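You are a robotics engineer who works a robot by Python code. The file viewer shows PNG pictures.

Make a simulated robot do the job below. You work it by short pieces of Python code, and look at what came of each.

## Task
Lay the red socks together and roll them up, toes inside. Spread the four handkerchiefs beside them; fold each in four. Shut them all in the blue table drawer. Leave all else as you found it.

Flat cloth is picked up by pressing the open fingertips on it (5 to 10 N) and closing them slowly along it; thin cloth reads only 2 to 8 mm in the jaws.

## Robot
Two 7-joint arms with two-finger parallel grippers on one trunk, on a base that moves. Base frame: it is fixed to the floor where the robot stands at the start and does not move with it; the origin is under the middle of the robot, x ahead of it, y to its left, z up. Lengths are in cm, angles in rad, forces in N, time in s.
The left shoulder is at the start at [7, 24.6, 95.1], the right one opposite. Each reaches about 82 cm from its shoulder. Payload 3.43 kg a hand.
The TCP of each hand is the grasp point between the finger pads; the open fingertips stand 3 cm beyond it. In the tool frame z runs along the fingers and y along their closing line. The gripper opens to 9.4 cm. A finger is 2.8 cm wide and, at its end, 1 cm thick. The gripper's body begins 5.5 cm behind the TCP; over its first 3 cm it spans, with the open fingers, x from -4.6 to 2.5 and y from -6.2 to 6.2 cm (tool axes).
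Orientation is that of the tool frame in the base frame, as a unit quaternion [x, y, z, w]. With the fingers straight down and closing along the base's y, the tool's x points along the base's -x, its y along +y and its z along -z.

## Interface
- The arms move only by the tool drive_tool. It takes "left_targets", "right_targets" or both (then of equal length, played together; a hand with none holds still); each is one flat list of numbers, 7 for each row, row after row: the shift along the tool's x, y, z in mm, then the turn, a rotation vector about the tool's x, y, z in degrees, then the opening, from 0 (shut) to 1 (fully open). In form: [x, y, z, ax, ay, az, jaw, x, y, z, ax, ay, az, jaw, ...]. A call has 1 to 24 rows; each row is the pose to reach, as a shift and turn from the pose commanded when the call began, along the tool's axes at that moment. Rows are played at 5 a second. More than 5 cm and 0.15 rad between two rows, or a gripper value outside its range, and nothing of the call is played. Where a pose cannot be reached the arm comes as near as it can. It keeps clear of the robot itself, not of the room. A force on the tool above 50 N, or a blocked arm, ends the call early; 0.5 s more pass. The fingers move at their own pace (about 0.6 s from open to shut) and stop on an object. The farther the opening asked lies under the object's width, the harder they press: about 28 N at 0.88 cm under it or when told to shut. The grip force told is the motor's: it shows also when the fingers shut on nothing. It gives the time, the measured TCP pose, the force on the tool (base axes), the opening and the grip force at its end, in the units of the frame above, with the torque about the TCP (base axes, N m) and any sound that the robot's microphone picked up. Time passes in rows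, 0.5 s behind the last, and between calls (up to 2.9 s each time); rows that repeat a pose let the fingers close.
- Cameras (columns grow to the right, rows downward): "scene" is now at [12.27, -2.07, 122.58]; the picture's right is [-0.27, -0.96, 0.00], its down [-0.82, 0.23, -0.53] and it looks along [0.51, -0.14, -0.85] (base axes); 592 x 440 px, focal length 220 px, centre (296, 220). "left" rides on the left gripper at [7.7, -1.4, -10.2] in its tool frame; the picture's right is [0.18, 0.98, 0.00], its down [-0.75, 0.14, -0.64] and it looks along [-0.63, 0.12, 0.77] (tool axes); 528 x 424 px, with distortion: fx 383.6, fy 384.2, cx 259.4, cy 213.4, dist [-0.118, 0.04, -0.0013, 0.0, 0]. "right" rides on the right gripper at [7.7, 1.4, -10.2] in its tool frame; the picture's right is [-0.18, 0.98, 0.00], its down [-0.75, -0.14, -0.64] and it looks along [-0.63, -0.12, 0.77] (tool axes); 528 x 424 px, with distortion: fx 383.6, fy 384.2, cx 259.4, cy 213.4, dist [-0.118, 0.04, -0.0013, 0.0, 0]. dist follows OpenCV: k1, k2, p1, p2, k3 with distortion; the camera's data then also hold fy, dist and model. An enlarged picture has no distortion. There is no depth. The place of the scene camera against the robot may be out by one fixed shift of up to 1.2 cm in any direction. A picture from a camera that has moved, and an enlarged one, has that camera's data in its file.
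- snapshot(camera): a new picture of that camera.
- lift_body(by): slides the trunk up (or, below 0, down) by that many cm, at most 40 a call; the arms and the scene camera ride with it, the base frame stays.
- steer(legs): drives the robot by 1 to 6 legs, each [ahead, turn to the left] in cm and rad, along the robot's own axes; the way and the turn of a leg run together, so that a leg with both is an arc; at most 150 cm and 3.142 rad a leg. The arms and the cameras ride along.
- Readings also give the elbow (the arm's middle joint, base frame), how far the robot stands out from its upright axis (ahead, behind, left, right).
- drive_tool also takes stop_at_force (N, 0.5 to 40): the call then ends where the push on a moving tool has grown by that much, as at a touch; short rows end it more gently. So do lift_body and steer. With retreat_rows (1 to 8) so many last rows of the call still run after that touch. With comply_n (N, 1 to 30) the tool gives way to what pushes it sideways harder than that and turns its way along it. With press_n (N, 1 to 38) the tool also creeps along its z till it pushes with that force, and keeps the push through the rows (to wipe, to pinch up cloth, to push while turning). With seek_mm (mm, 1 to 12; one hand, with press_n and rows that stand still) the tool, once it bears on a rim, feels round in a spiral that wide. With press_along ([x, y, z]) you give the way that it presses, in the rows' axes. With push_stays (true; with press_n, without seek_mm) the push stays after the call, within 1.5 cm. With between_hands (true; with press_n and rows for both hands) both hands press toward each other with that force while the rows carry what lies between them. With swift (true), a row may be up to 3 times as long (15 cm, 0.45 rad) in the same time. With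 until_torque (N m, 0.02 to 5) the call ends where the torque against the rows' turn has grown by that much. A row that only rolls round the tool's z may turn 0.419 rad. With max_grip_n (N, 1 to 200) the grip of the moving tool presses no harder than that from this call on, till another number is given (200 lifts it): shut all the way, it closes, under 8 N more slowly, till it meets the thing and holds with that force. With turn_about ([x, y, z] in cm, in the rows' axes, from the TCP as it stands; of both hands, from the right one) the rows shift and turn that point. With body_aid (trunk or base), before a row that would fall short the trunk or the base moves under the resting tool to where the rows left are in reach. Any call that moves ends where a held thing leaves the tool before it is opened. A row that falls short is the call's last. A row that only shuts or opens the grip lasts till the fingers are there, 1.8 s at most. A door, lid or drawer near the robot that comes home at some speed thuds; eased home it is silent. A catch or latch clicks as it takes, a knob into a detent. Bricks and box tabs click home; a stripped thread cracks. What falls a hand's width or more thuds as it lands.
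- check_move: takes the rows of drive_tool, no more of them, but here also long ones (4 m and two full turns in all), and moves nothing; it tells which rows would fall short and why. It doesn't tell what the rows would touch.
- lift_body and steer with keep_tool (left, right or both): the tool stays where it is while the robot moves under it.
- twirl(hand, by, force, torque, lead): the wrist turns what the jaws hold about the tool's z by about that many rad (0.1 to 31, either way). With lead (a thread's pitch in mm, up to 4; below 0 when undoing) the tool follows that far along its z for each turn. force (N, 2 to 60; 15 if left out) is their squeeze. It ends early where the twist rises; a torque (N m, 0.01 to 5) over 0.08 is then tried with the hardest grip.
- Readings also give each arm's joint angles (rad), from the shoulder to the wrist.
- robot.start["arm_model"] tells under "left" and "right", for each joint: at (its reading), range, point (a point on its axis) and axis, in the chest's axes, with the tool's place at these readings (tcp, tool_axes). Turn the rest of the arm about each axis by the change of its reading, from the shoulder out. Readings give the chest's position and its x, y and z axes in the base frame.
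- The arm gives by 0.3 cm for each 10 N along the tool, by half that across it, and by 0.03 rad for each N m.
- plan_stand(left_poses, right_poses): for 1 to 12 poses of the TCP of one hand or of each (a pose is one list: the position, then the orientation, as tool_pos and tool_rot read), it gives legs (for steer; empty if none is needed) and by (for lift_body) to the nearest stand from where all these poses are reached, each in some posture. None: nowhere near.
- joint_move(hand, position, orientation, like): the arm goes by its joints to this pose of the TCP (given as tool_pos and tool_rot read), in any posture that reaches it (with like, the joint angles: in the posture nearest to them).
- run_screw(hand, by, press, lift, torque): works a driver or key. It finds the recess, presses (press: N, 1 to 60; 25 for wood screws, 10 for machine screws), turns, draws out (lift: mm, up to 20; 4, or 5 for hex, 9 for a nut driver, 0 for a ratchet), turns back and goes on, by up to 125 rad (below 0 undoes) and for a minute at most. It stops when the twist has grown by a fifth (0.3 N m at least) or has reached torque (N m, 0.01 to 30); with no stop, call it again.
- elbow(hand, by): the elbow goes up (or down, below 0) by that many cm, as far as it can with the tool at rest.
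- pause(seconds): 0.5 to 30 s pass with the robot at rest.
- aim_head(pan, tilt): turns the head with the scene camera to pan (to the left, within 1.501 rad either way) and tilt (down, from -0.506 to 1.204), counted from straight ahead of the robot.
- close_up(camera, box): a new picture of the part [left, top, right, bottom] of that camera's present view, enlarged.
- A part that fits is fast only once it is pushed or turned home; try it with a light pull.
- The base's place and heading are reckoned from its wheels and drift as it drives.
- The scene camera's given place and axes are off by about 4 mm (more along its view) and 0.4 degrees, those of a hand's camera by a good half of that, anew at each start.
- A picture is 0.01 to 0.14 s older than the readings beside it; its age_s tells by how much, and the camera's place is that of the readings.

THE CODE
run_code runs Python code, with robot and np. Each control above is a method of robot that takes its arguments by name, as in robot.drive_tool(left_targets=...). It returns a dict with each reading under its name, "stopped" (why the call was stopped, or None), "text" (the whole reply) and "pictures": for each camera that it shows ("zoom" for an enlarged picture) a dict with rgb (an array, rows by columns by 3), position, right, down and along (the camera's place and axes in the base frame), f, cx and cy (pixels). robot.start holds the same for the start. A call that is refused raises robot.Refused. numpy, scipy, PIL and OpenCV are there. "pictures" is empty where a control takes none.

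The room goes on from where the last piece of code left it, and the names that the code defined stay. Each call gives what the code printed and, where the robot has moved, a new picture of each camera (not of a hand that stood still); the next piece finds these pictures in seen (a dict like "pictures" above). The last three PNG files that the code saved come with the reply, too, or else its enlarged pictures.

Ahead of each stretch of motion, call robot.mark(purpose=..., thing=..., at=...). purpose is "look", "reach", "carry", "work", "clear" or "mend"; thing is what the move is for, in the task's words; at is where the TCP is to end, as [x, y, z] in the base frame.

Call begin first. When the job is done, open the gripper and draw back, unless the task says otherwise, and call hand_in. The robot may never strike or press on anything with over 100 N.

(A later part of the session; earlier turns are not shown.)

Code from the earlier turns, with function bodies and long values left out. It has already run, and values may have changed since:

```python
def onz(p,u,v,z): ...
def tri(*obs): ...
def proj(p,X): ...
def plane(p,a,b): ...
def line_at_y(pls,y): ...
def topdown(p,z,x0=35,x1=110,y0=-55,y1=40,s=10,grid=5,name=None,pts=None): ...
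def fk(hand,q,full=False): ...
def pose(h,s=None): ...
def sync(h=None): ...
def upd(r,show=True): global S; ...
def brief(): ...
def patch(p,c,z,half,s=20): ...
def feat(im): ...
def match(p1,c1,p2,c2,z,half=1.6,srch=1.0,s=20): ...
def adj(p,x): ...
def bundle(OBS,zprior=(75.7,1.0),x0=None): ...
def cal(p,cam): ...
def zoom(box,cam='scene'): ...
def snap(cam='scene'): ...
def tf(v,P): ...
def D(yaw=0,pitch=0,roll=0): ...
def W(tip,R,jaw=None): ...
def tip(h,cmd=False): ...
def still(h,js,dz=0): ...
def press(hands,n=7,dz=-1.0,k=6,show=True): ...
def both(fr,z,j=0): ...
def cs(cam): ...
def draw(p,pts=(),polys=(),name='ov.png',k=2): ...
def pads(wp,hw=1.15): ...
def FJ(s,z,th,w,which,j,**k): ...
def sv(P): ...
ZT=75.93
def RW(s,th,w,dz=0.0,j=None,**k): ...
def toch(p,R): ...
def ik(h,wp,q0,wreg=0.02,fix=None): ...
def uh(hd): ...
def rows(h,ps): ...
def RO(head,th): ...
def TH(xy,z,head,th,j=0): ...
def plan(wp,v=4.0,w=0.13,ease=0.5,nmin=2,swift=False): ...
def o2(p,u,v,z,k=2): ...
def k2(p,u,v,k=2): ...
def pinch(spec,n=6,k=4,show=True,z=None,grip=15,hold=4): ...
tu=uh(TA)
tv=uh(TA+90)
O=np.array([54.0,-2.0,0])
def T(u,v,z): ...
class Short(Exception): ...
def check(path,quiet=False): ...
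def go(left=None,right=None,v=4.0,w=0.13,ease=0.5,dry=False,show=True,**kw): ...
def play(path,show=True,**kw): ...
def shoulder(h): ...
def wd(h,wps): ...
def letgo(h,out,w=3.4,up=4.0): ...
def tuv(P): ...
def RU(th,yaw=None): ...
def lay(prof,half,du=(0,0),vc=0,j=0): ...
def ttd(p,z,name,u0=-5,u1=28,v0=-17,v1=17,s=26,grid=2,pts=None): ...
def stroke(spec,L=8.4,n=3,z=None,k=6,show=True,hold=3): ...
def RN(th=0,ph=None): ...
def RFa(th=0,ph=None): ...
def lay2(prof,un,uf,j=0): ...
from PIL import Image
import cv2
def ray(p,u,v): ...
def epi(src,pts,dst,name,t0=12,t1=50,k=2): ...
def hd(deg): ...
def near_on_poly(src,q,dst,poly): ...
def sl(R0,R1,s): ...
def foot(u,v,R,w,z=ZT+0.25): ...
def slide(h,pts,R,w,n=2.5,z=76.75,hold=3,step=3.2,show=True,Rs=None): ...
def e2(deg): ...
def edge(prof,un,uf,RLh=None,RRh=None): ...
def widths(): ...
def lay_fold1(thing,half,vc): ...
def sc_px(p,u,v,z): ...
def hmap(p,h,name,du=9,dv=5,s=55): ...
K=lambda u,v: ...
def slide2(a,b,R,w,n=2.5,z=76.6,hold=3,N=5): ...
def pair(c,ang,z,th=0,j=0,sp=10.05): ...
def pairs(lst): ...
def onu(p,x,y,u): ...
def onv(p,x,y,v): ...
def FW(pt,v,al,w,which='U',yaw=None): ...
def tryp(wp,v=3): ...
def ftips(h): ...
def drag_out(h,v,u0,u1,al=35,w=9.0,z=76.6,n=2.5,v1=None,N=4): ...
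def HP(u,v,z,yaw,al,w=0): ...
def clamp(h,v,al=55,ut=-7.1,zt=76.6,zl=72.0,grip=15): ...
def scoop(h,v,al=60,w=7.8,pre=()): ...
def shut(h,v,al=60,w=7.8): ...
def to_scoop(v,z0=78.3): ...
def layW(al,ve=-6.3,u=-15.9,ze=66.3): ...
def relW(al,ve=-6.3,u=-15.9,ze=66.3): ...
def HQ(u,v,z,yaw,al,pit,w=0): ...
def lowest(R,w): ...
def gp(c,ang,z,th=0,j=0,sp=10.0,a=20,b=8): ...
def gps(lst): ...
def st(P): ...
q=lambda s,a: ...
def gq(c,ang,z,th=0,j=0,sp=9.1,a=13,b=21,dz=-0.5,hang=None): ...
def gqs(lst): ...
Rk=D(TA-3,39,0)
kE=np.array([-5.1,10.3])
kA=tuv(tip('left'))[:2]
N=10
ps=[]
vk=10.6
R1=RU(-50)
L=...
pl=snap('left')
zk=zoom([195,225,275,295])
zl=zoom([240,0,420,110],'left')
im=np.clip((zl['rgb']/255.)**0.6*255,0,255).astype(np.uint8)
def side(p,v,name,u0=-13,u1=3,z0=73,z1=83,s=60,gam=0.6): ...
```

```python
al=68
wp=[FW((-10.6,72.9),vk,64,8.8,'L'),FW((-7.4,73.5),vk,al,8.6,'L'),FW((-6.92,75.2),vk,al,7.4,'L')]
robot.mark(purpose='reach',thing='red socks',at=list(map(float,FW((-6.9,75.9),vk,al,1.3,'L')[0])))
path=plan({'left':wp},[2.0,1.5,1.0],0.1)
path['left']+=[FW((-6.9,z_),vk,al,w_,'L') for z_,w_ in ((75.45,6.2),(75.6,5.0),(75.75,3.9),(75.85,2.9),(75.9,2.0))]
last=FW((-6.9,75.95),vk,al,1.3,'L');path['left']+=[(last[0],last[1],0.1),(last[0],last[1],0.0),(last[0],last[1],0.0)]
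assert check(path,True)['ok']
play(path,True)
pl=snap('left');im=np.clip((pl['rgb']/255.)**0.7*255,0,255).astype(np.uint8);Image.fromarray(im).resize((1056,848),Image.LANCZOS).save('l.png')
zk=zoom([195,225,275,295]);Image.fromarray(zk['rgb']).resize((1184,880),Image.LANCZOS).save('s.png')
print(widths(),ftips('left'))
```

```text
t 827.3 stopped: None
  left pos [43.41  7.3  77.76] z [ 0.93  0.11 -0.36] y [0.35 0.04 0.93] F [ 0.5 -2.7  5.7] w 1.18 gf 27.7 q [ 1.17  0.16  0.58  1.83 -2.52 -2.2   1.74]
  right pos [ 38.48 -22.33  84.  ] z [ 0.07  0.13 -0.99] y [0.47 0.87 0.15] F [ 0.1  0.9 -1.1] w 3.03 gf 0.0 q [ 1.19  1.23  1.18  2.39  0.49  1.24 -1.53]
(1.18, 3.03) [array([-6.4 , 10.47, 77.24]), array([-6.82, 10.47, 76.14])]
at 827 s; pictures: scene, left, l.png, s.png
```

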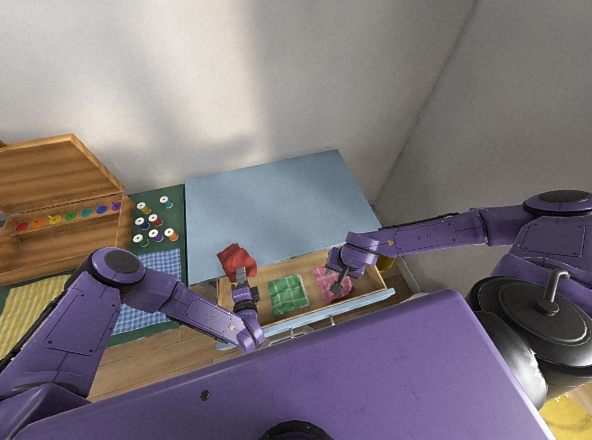

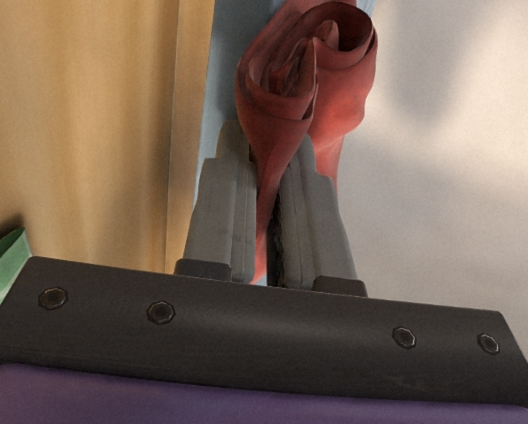

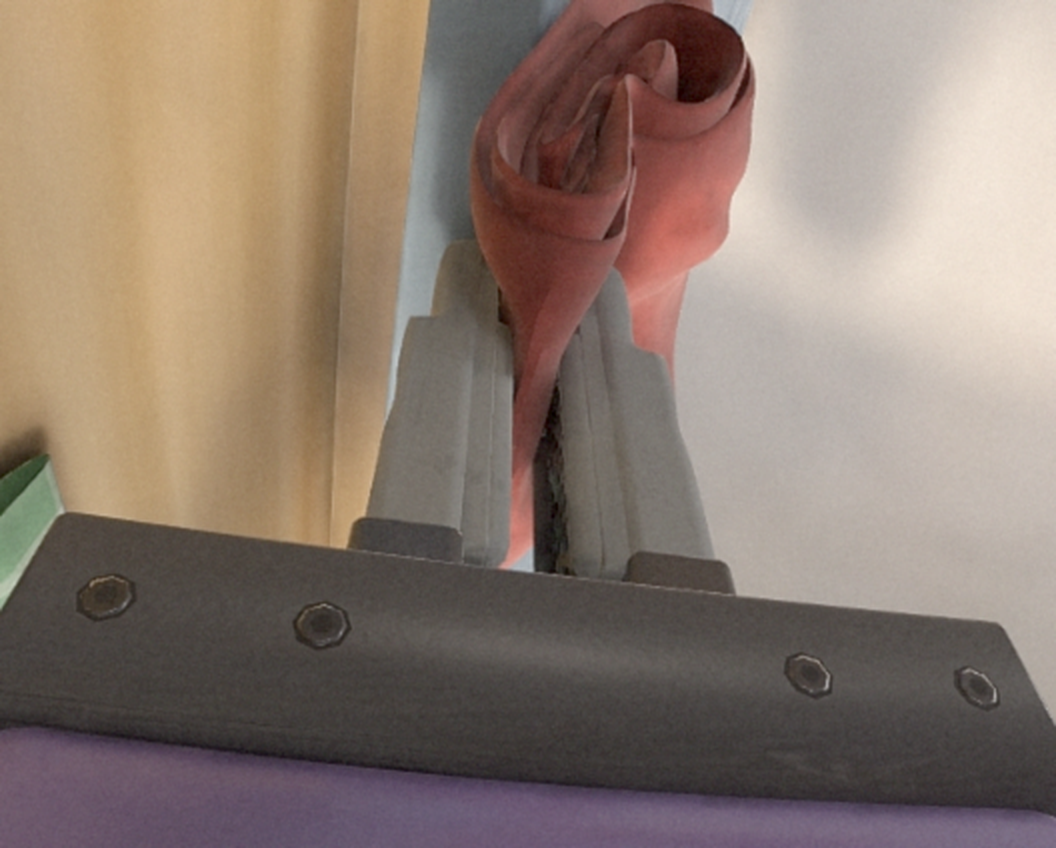

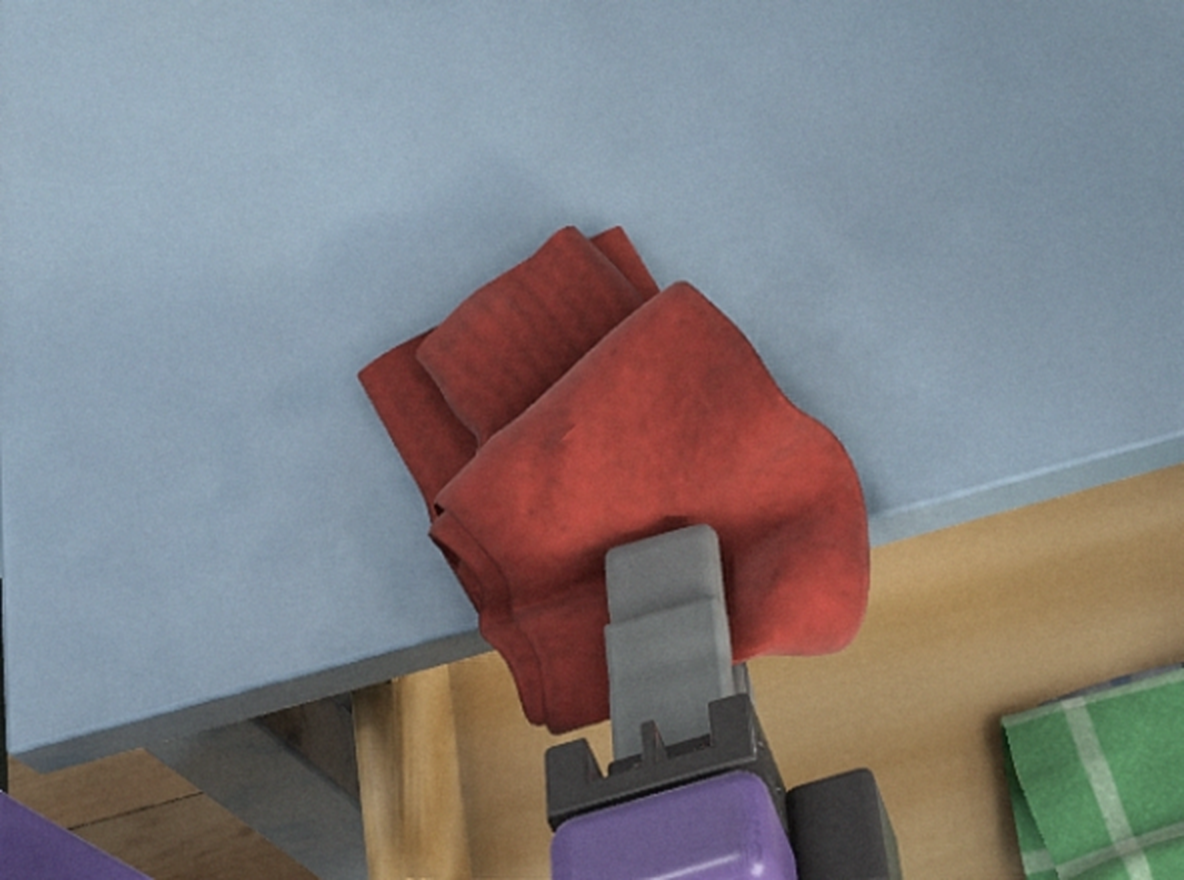

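```python
L=[FW((-7.3,77.9),vk,66,0,'C'),FW((-10.8,78.4),vk,55,0,'C'),FW((-14.2,76.4),vk,41,0,'C')]
robot.mark(purpose='carry',thing='red socks',at=list(map(float,FW((-18,68.8),vk,18,0,'C')[0])))
go(left=L+[FW((-16,73.3),vk,29,0,'C'),FW((-17.3,70.6),vk,22,0,'C'),FW((-18,68.8),vk,18,0,'C')],dry=True)
go(left=L,v=[1.2,1.8,1.8],w=0.1)
pl=snap('left');im=np.clip((pl['rgb']/255.)**0.7*255,0,255).astype(np.uint8);Image.fromarray(im).resize((1056,848),Image.LANCZOS).save('l.png')
zk=zoom([200,245,290,325]);Image.fromarray(zk['rgb']).resize((1184,880),Image.LANCZOS).save('s.png')
print(widths())
```

```text
8 rows: every row is in reach
t 829.4 stopped: None
  left pos [36.63  6.53 78.52] z [ 0.65  0.08 -0.75] y [0.75 0.09 0.66] F [-1.8 -3.  -3.1] w 1.15 gf 26.5 q [ 1.36  0.21  0.61  2.14 -2.35 -1.82  1.52]
  right pos [ 38.52 -22.33  84.  ] z [ 0.07  0.13 -0.99] y [0.47 0.87 0.14] F [ 0.1  1.  -0.7] w 3.03 gf 0.1 q [ 1.19  1.23  1.18  2.39  0.49  1.24 -1.53]
(1.15, 3.03)
at 831 s; pictures: scene, left, l.png, s.png
```

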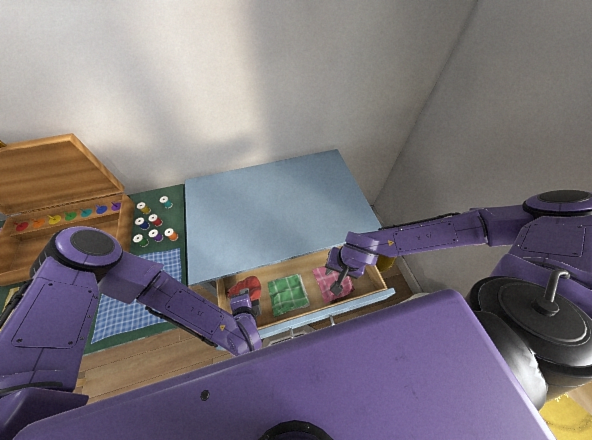

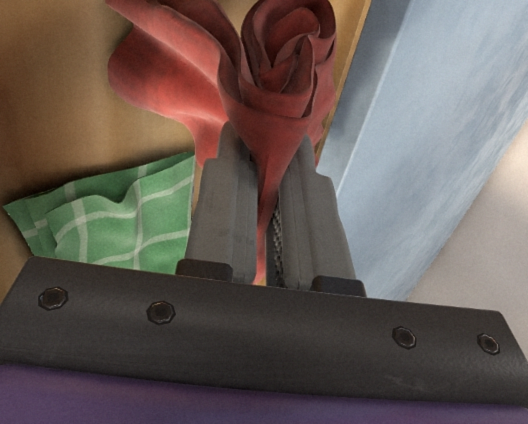

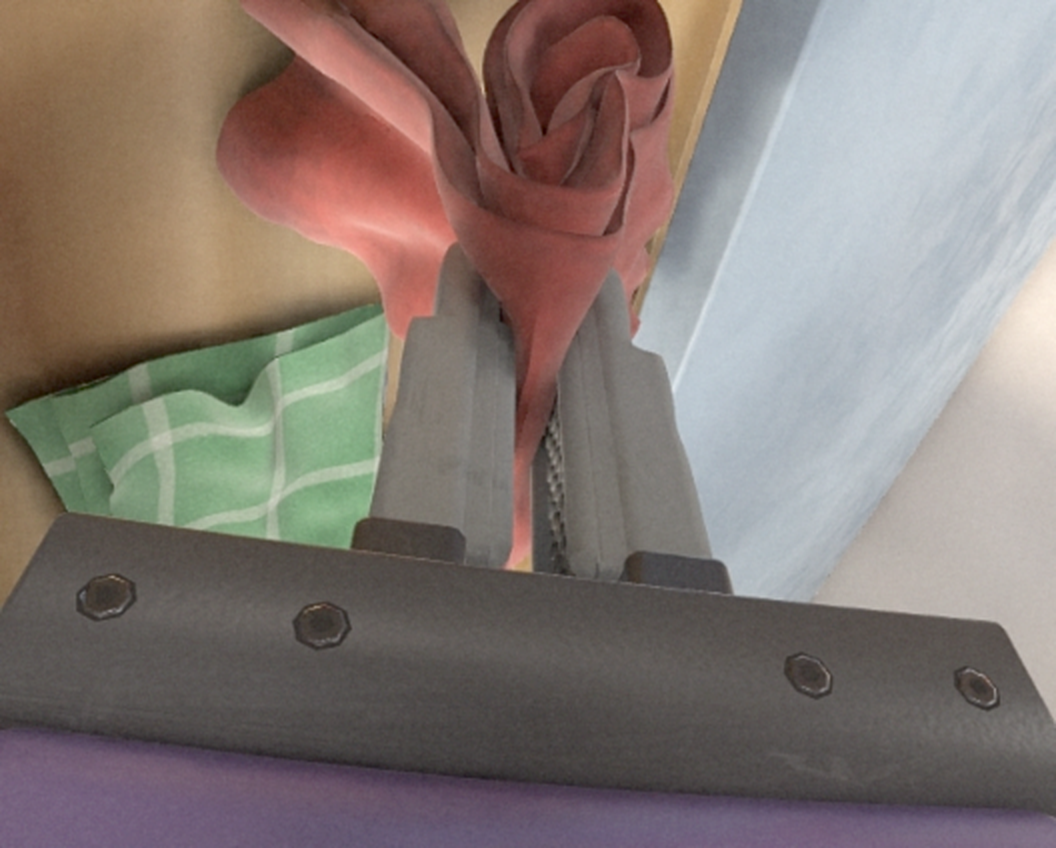

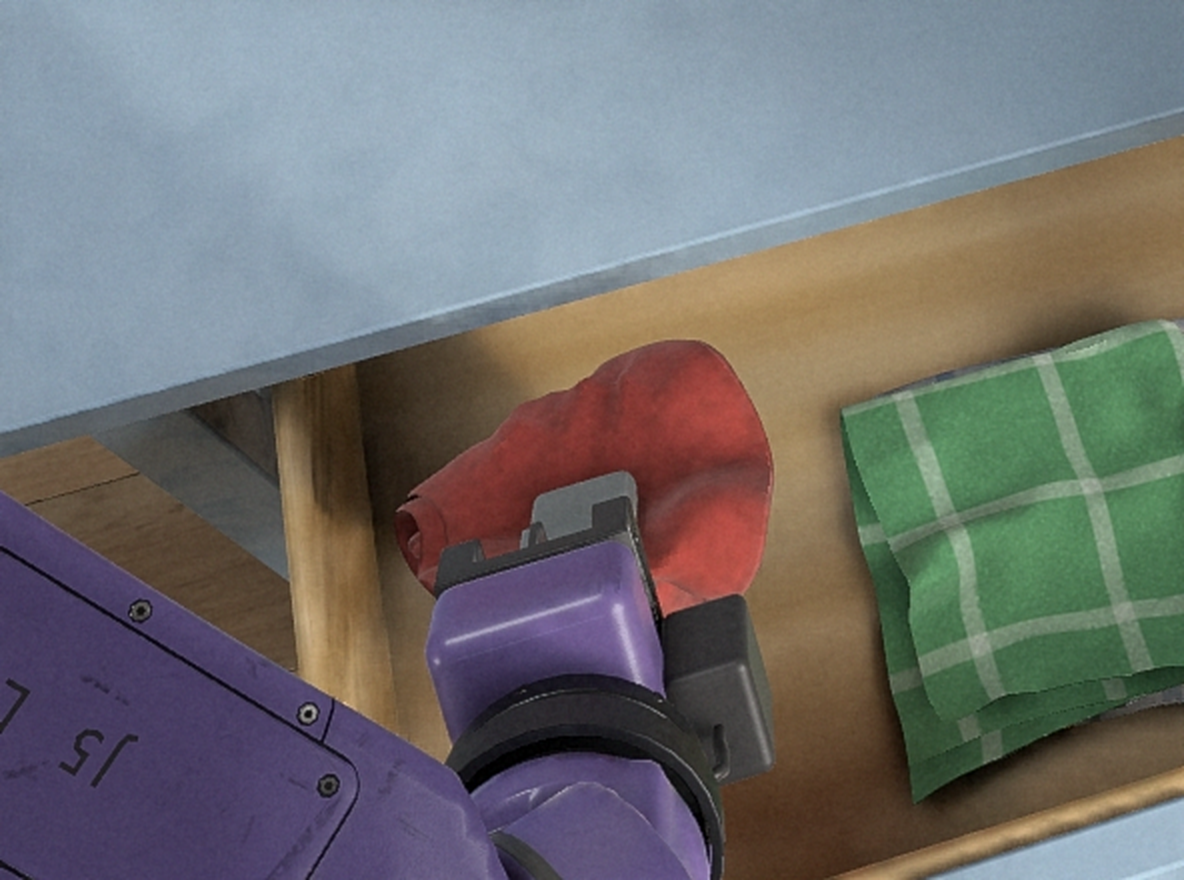

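```python
print(np.round(tuv(pl['position']),1),ftips('left'))
for nm,px in {'bulge':(218,150),'left edge':(245,0),'right low':(400,335),'mid':(350,255),'notch':(295,62),'shadow':(230,105),'roll left':(580,5)}.items():
    o,d=ray(*k2(pl,*px));print(nm,[np.round(tuv(o+d*((z-o[2])/d[2])),1).tolist() for z in (66.2,68,70,72,74)])
zl=zoom([80,0,340,200],'left');im=np.clip((zl['rgb']/255.)**0.7*255,0,255).astype(np.uint8);Image.fromarray(im).resize((im.shape[1]*2,im.shape[0]*2),Image.LANCZOS).save('l.png')
pr=snap('right');Image.fromarray(pr['rgb']).resize((1056,848),Image.LANCZOS).save('r.png')
ttd(zk,72,'k_top.png',u0=-26,u1=-2,v0=-2,v1=22,s=32,grid=1)
```

```text
[-24.1  18.2  85.2] [array([-13.83,  10.52,  76.64]), array([-14.7 ,  10.52,  75.88])]
bulge [[-15.8, 9.6, 66.2], [-16.6, 10.4, 68.0], [-17.5, 11.3, 70.0], [-18.3, 12.2, 72.0], [-19.2, 13.1, 74.0]]
left edge [[-15.0, 13.2, 66.2], [-15.8, 13.6, 68.0], [-16.8, 14.2, 70.0], [-17.7, 14.7, 72.0], [-18.7, 15.2, 74.0]]
right low [[-9.4, 2.0, 66.2], [-10.8, 3.5, 68.0], [-12.3, 5.2, 70.0], [-13.9, 6.9, 72.0], [-15.4, 8.6, 74.0]]
mid [[-11.7, 5.8, 66.2], [-12.9, 7.0, 68.0], [-14.2, 8.3, 70.0], [-15.5, 9.6, 72.0], [-16.8, 10.9, 74.0]]
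notch [[-13.7, 11.7, 66.2], [-14.7, 12.3, 68.0], [-15.7, 13.0, 70.0], [-16.8, 13.7, 72.0], [-17.9, 14.4, 74.0]]
shadow [[-15.5, 10.8, 66.2], [-16.3, 11.5, 68.0], [-17.2, 12.2, 70.0], [-18.1, 13.0, 72.0], [-19.0, 13.8, 74.0]]
roll left [[-3.6, 13.2, 66.2], [-5.6, 13.7, 68.0], [-7.7, 14.2, 70.0], [-9.9, 14.7, 72.0], [-12.0, 15.2, 74.0]]
at 831 s; pictures: l.png, r.png, k_top.png
```

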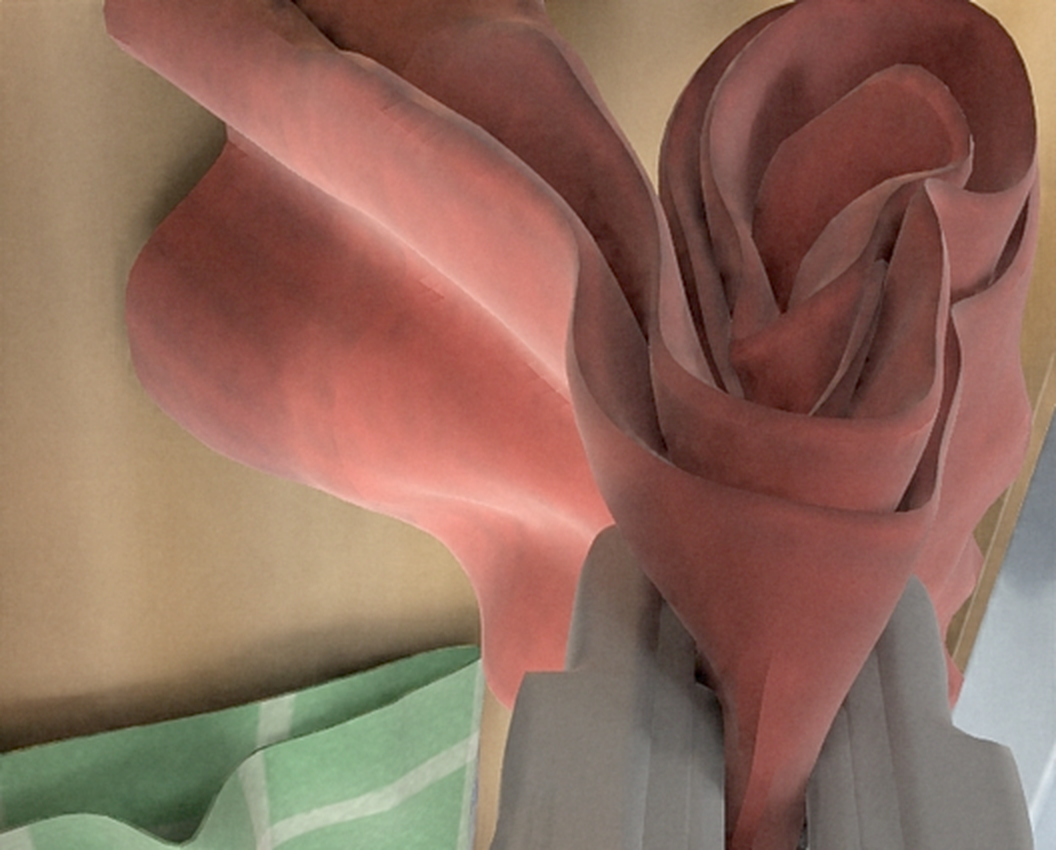

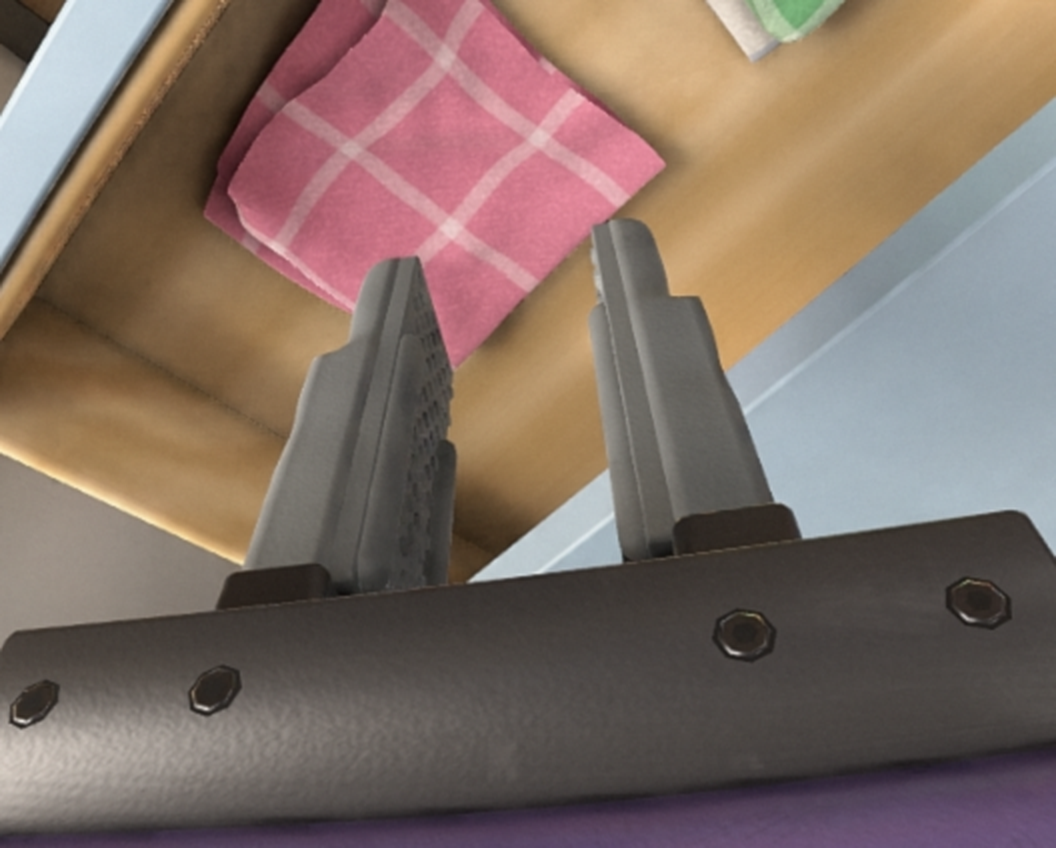

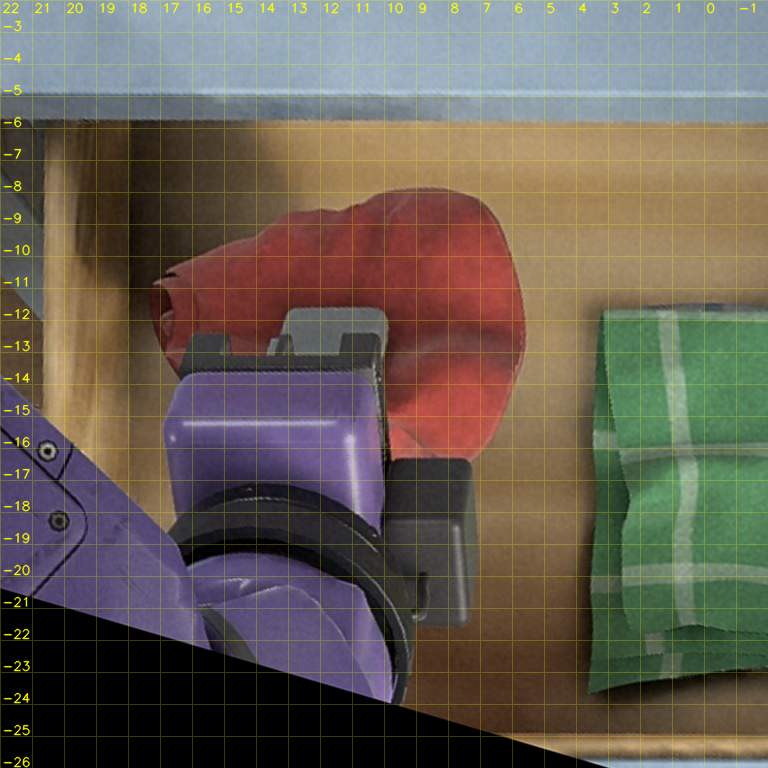

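```python
uk=-17.3
L=[HP(-15,10.2,78.8,-6,38),HP(-16.6,6.5,80,-48,31),HP(uk,1.2,79.8,-90,27)]
L2=[HP(uk,2.0,78.2,-90,27),HP(uk,5.6,76.4,-90,26),HP(uk,9.4,73.9,-90,24),HP(uk,12.2,71.2,-90,21),HP(uk,13.7,69.0,-90,19)]
go(left=L+L2,dry=True)
robot.mark(purpose='carry',thing='red socks',at=list(map(float,L2[-1][0])))
go(left=L,v=[1.8,2.2,2.2],w=0.12)
pl=snap('left');im=np.clip((pl['rgb']/255.)**0.7*255,0,255).astype(np.uint8);Image.fromarray(im).resize((1056,848),Image.LANCZOS).save('l.png')
zk=zoom([225,255,315,335]);Image.fromarray(zk['rgb']).resize((1184,880),Image.LANCZOS).save('s.png')
print(widths())
```

```text
18 rows: every row is in reach
t 834.7 stopped: None
  left pos [36.43 -1.6  82.3 ] z [ 0.05 -0.45 -0.89] y [ 0.11 -0.88  0.45] F [ 0.5  0.7 -0.1] w 1.11 gf 25.2 q [ 1.84  0.11  0.53  2.13 -2.81 -0.33 -0.11]
  right pos [ 38.52 -22.35  83.99] z [ 0.07  0.13 -0.99] y [0.47 0.87 0.14] F [-0.2  1.3 -0.8] w 3.03 gf 0.1 q [ 1.19  1.23  1.18  2.39  0.49  1.24 -1.53]
(1.11, 3.03)
at 837 s; pictures: scene, left, l.png, s.png
```

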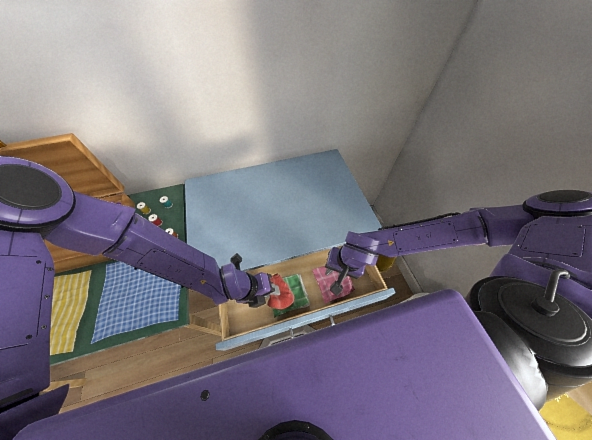

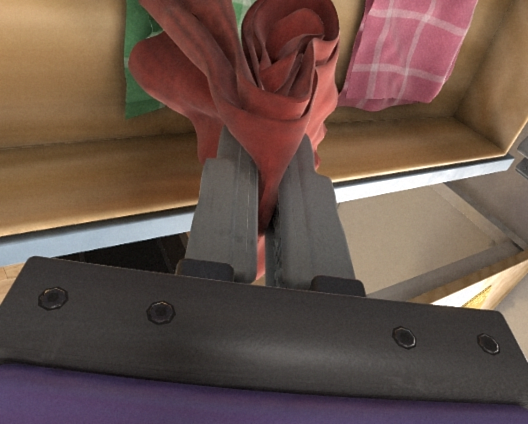

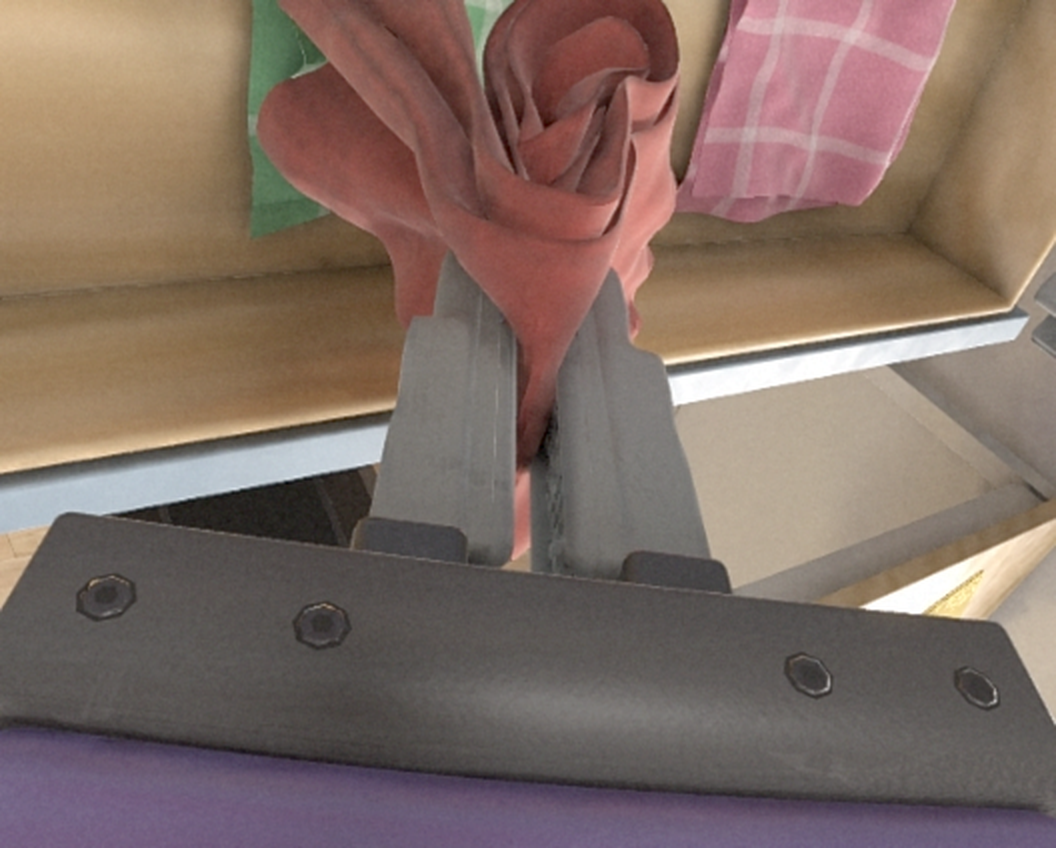

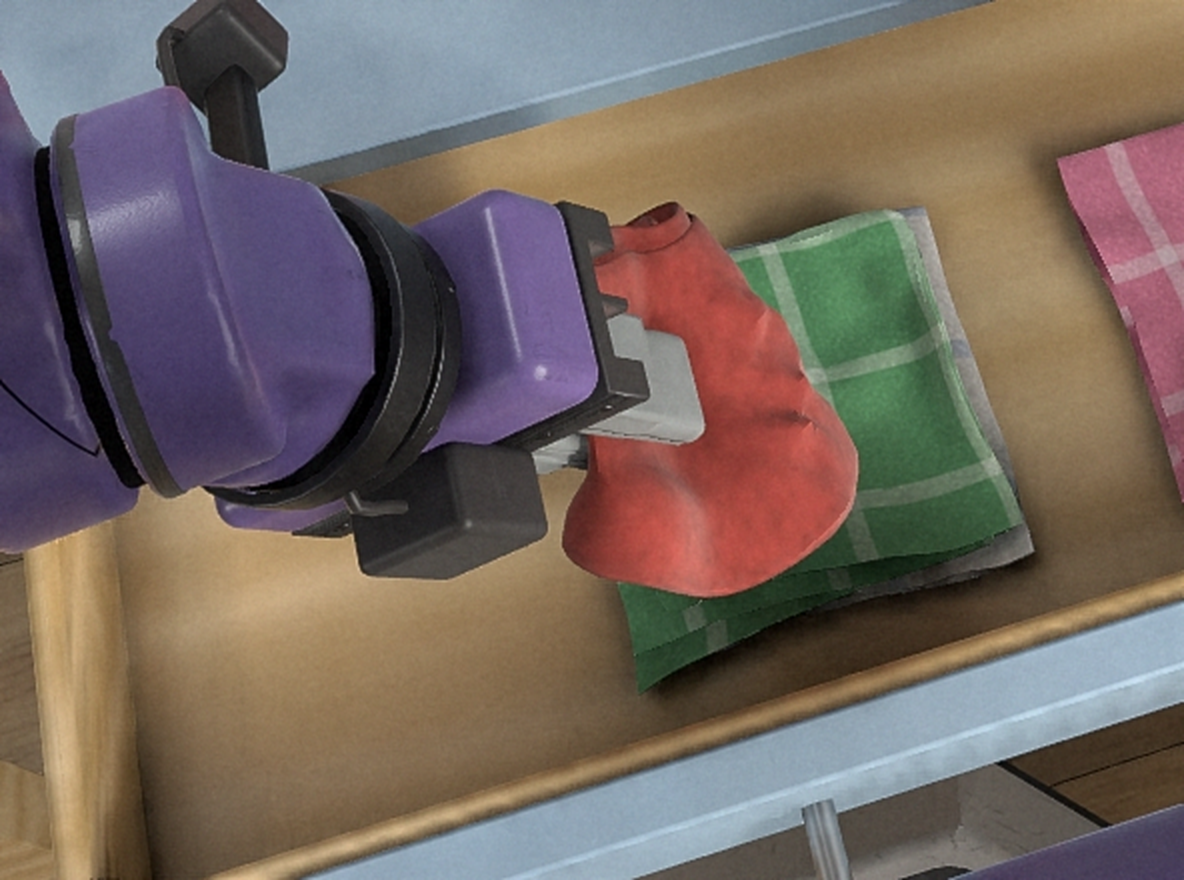

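```python
L=[HP(uk,1.2,77.6,-90,28),HP(uk,4.6,76.0,-90,28),HP(uk,8.6,73.8,-90,26)]
go(left=L,v=[1.3,1.6,1.8],w=0.12)
pl=snap('left');im=np.clip((pl['rgb']/255.)**0.7*255,0,255).astype(np.uint8);Image.fromarray(im).resize((1056,848),Image.LANCZOS).save('l.png')
zk=zoom([220,260,310,335]);Image.fromarray(zk['rgb']).resize((1184,880),Image.LANCZOS).save('s.png')
print(widths())
```

```text
t 839.8 stopped: None
  left pos [35.55  5.73 76.29] z [ 0.05 -0.44 -0.9 ] y [ 0.11 -0.89  0.44] F [ 1.  -0.4  0.6] w 1.11 gf 25.5 q [ 1.59  0.46  0.51  2.05 -2.7  -0.33 -0.64]
  right pos [ 38.52 -22.34  83.98] z [ 0.07  0.13 -0.99] y [0.47 0.87 0.14] F [-0.1  1.3 -1. ] w 3.03 gf 0.0 q [ 1.19  1.23  1.18  2.39  0.49  1.24 -1.53]
(1.11, 3.03)
at 842 s; pictures: scene, left, l.png, s.png
```

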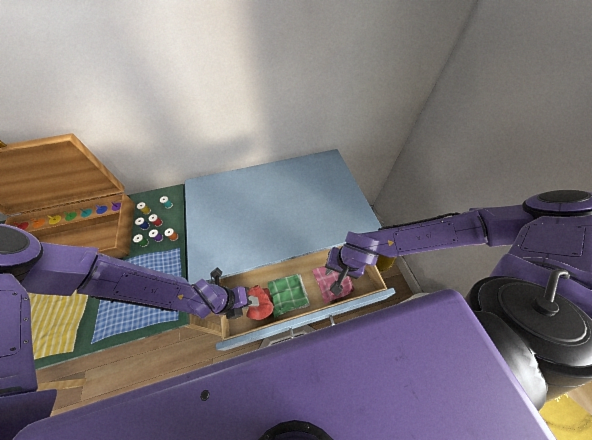

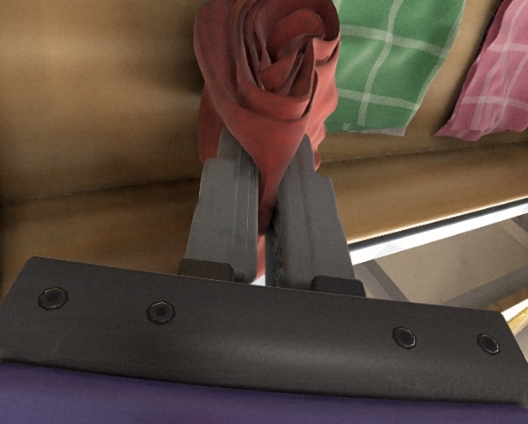

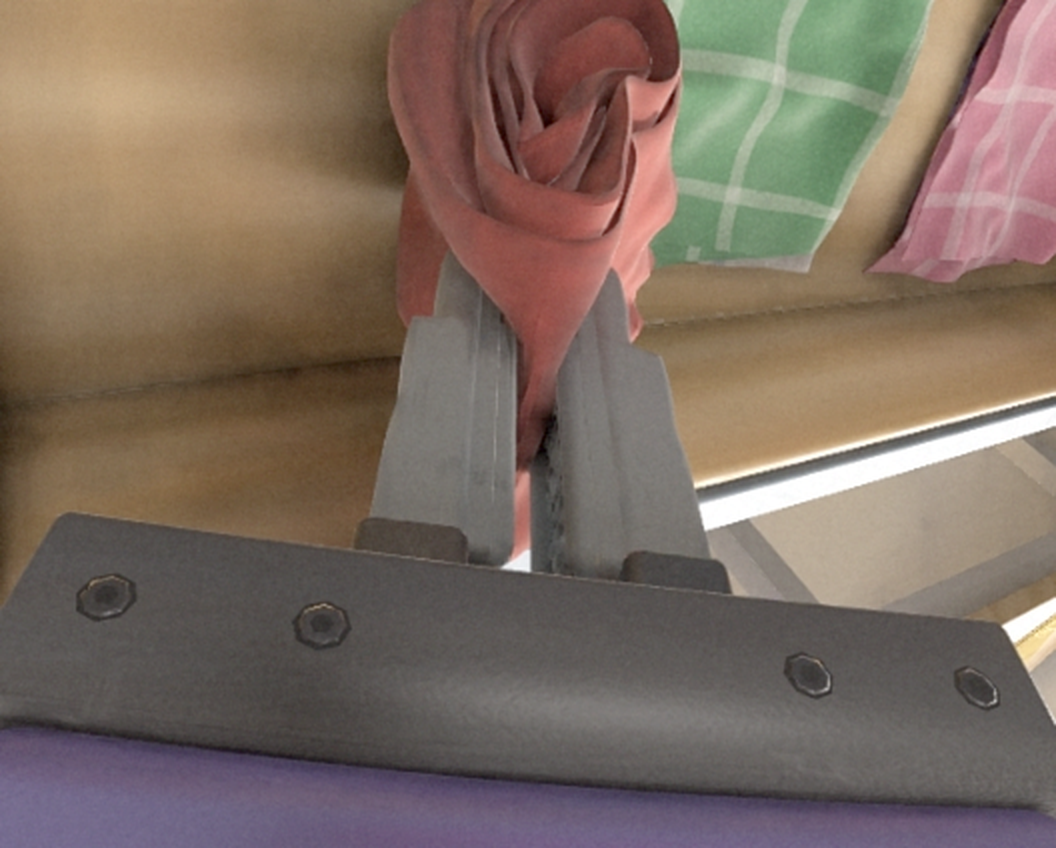

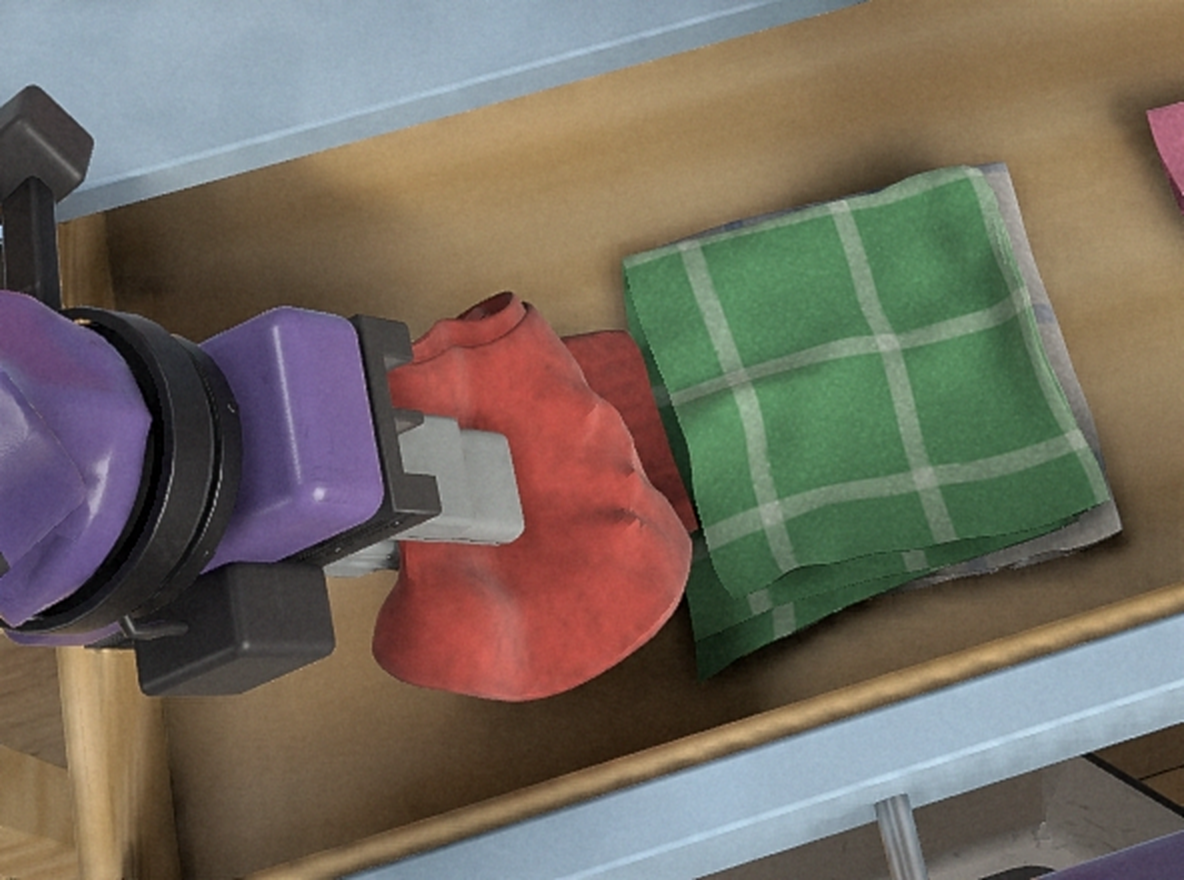

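```python
L=[HP(uk,11.4,71.6,-90,31),HP(uk,13.0,69.9,-90,28),HP(uk,13.6,69.1,-90,24)]
go(left=L,v=[1.5,1.3,1.0],w=0.1)
pl=snap('left');im=np.clip((pl['rgb']/255.)**0.7*255,0,255).astype(np.uint8);Image.fromarray(im).resize((1056,848),Image.LANCZOS).save('l.png')
zk=zoom([212,265,302,340]);Image.fromarray(zk['rgb']).resize((1184,880),Image.LANCZOS).save('s.png')
print(widths(),ftips('left'))
```

```text
t 848.4 stopped: None
  left pos [35.02 10.62 71.64] z [ 0.05 -0.4  -0.91] y [ 0.11 -0.91  0.41] F [ 0.9 -0.2  0.1] w 1.07 gf 25.1 q [ 1.43  0.61  0.55  1.94 -2.58 -0.31 -0.98]
  right pos [ 38.51 -22.29  84.02] z [ 0.07  0.13 -0.99] y [0.47 0.87 0.14] F [-0.1  1.4 -1.4] w 3.03 gf 0.1 q [ 1.19  1.23  1.18  2.4   0.49  1.24 -1.53]
(1.07, 3.03) [array([-17.35,  13.07,  69.12]), array([-17.35,  14.04,  68.68])]
at 851 s; pictures: scene, left, l.png, s.png
```

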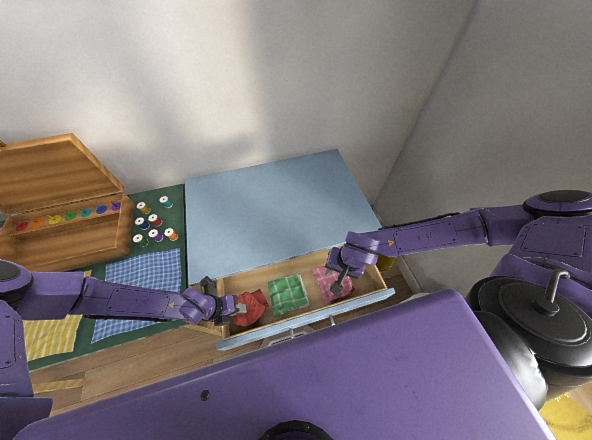

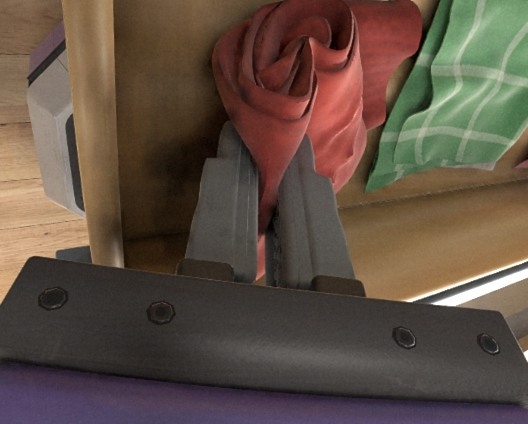

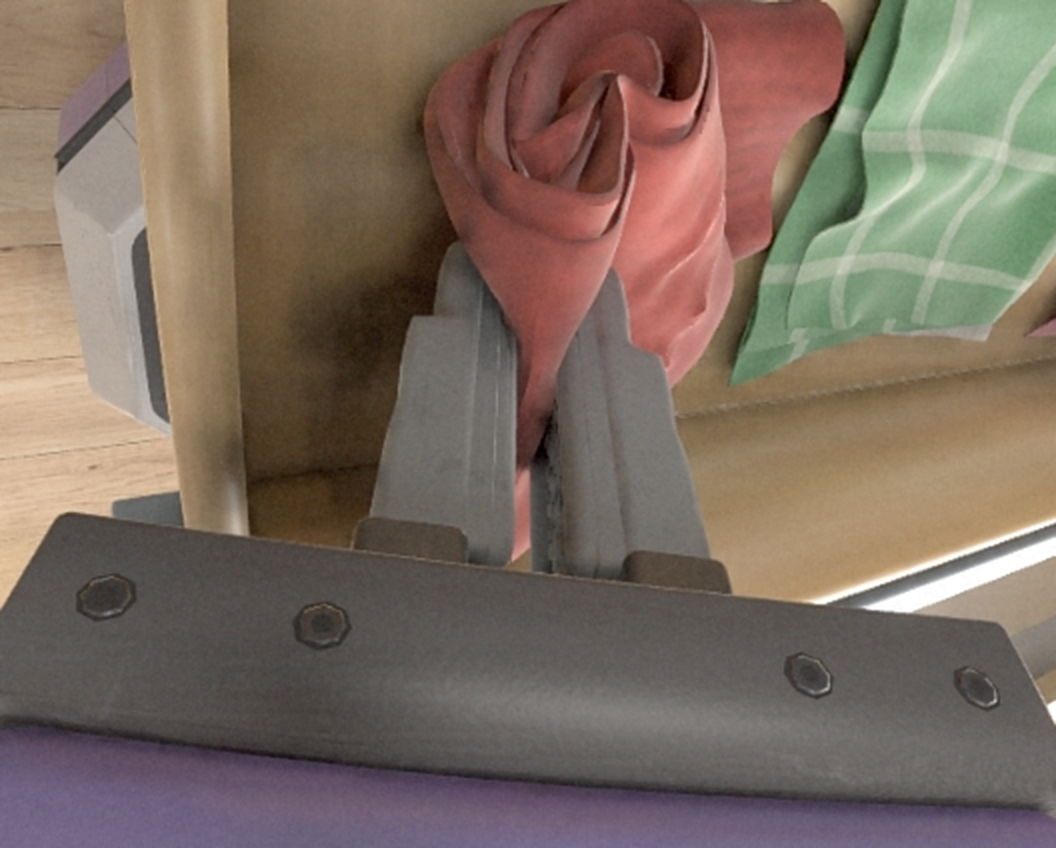

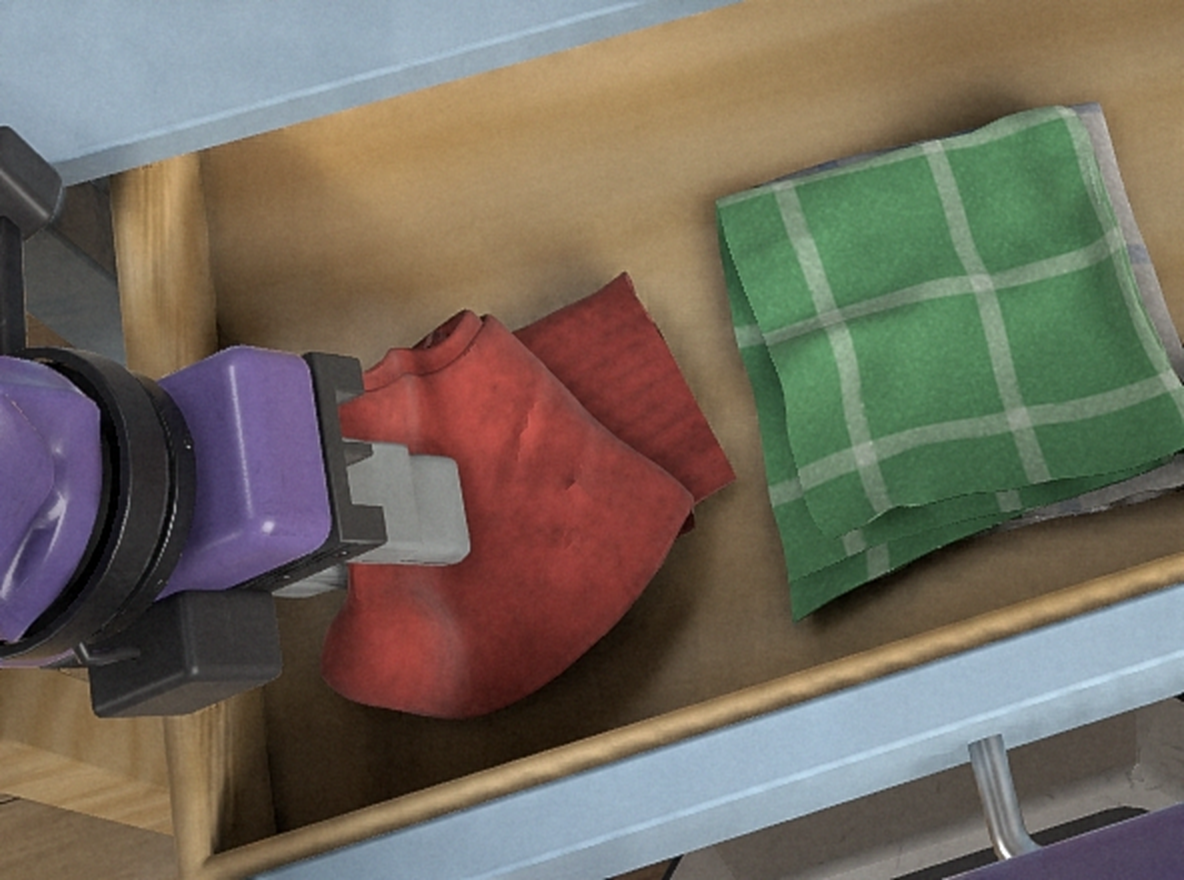

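```python
L=[HP(uk,13.7,69.2,-90,24,2.3),HP(uk,14.1,70.2,-90,22,3.5),HP(uk,15.4,73.4,-90,20,3.7),HP(-16.5,18,80,-80,16,4.5),HP(-14.5,21,86,-60,12,5)]
print(wd('left',L))
robot.mark(purpose='clear',thing='red socks',at=list(map(float,L[-1][0])))
go(left=L,v=[0.5,0.8,1.4,3,3.5],w=0.12)
pl=snap('left');im=np.clip((pl['rgb']/255.)**0.7*255,0,255).astype(np.uint8);Image.fromarray(im).resize((1056,848),Image.LANCZOS).save('l.png')
zk=zoom([212,265,302,340]);Image.fromarray(zk['rgb']).resize((1184,880),Image.LANCZOS).save('s.png')
ttd(zk,68,'k_top.png',u0=-28,u1=-4,v0=-4,v1=22,s=34,grid=1)
```

```text
[40.17 39.14 36.3  30.8  27.35]
t 855.2 stopped: None
  left pos [36.65 17.58 88.76] z [ 0.13 -0.17 -0.98] y [ 0.59 -0.78  0.21] F [ 0.9 -0.4 -0.5] w 4.88 gf 0.0 q [ 2.25  0.71  0.23  2.44 -1.97 -0.56 -0.75]
  right pos [ 38.52 -22.3   84.  ] z [ 0.07  0.13 -0.99] y [0.47 0.87 0.14] F [ 0.   1.4 -1.2] w 3.03 gf 0.1 q [ 1.2   1.23  1.16  2.39  0.49  1.24 -1.53]
at 855 s; pictures: scene, left, l.png, s.png, k_top.png
```

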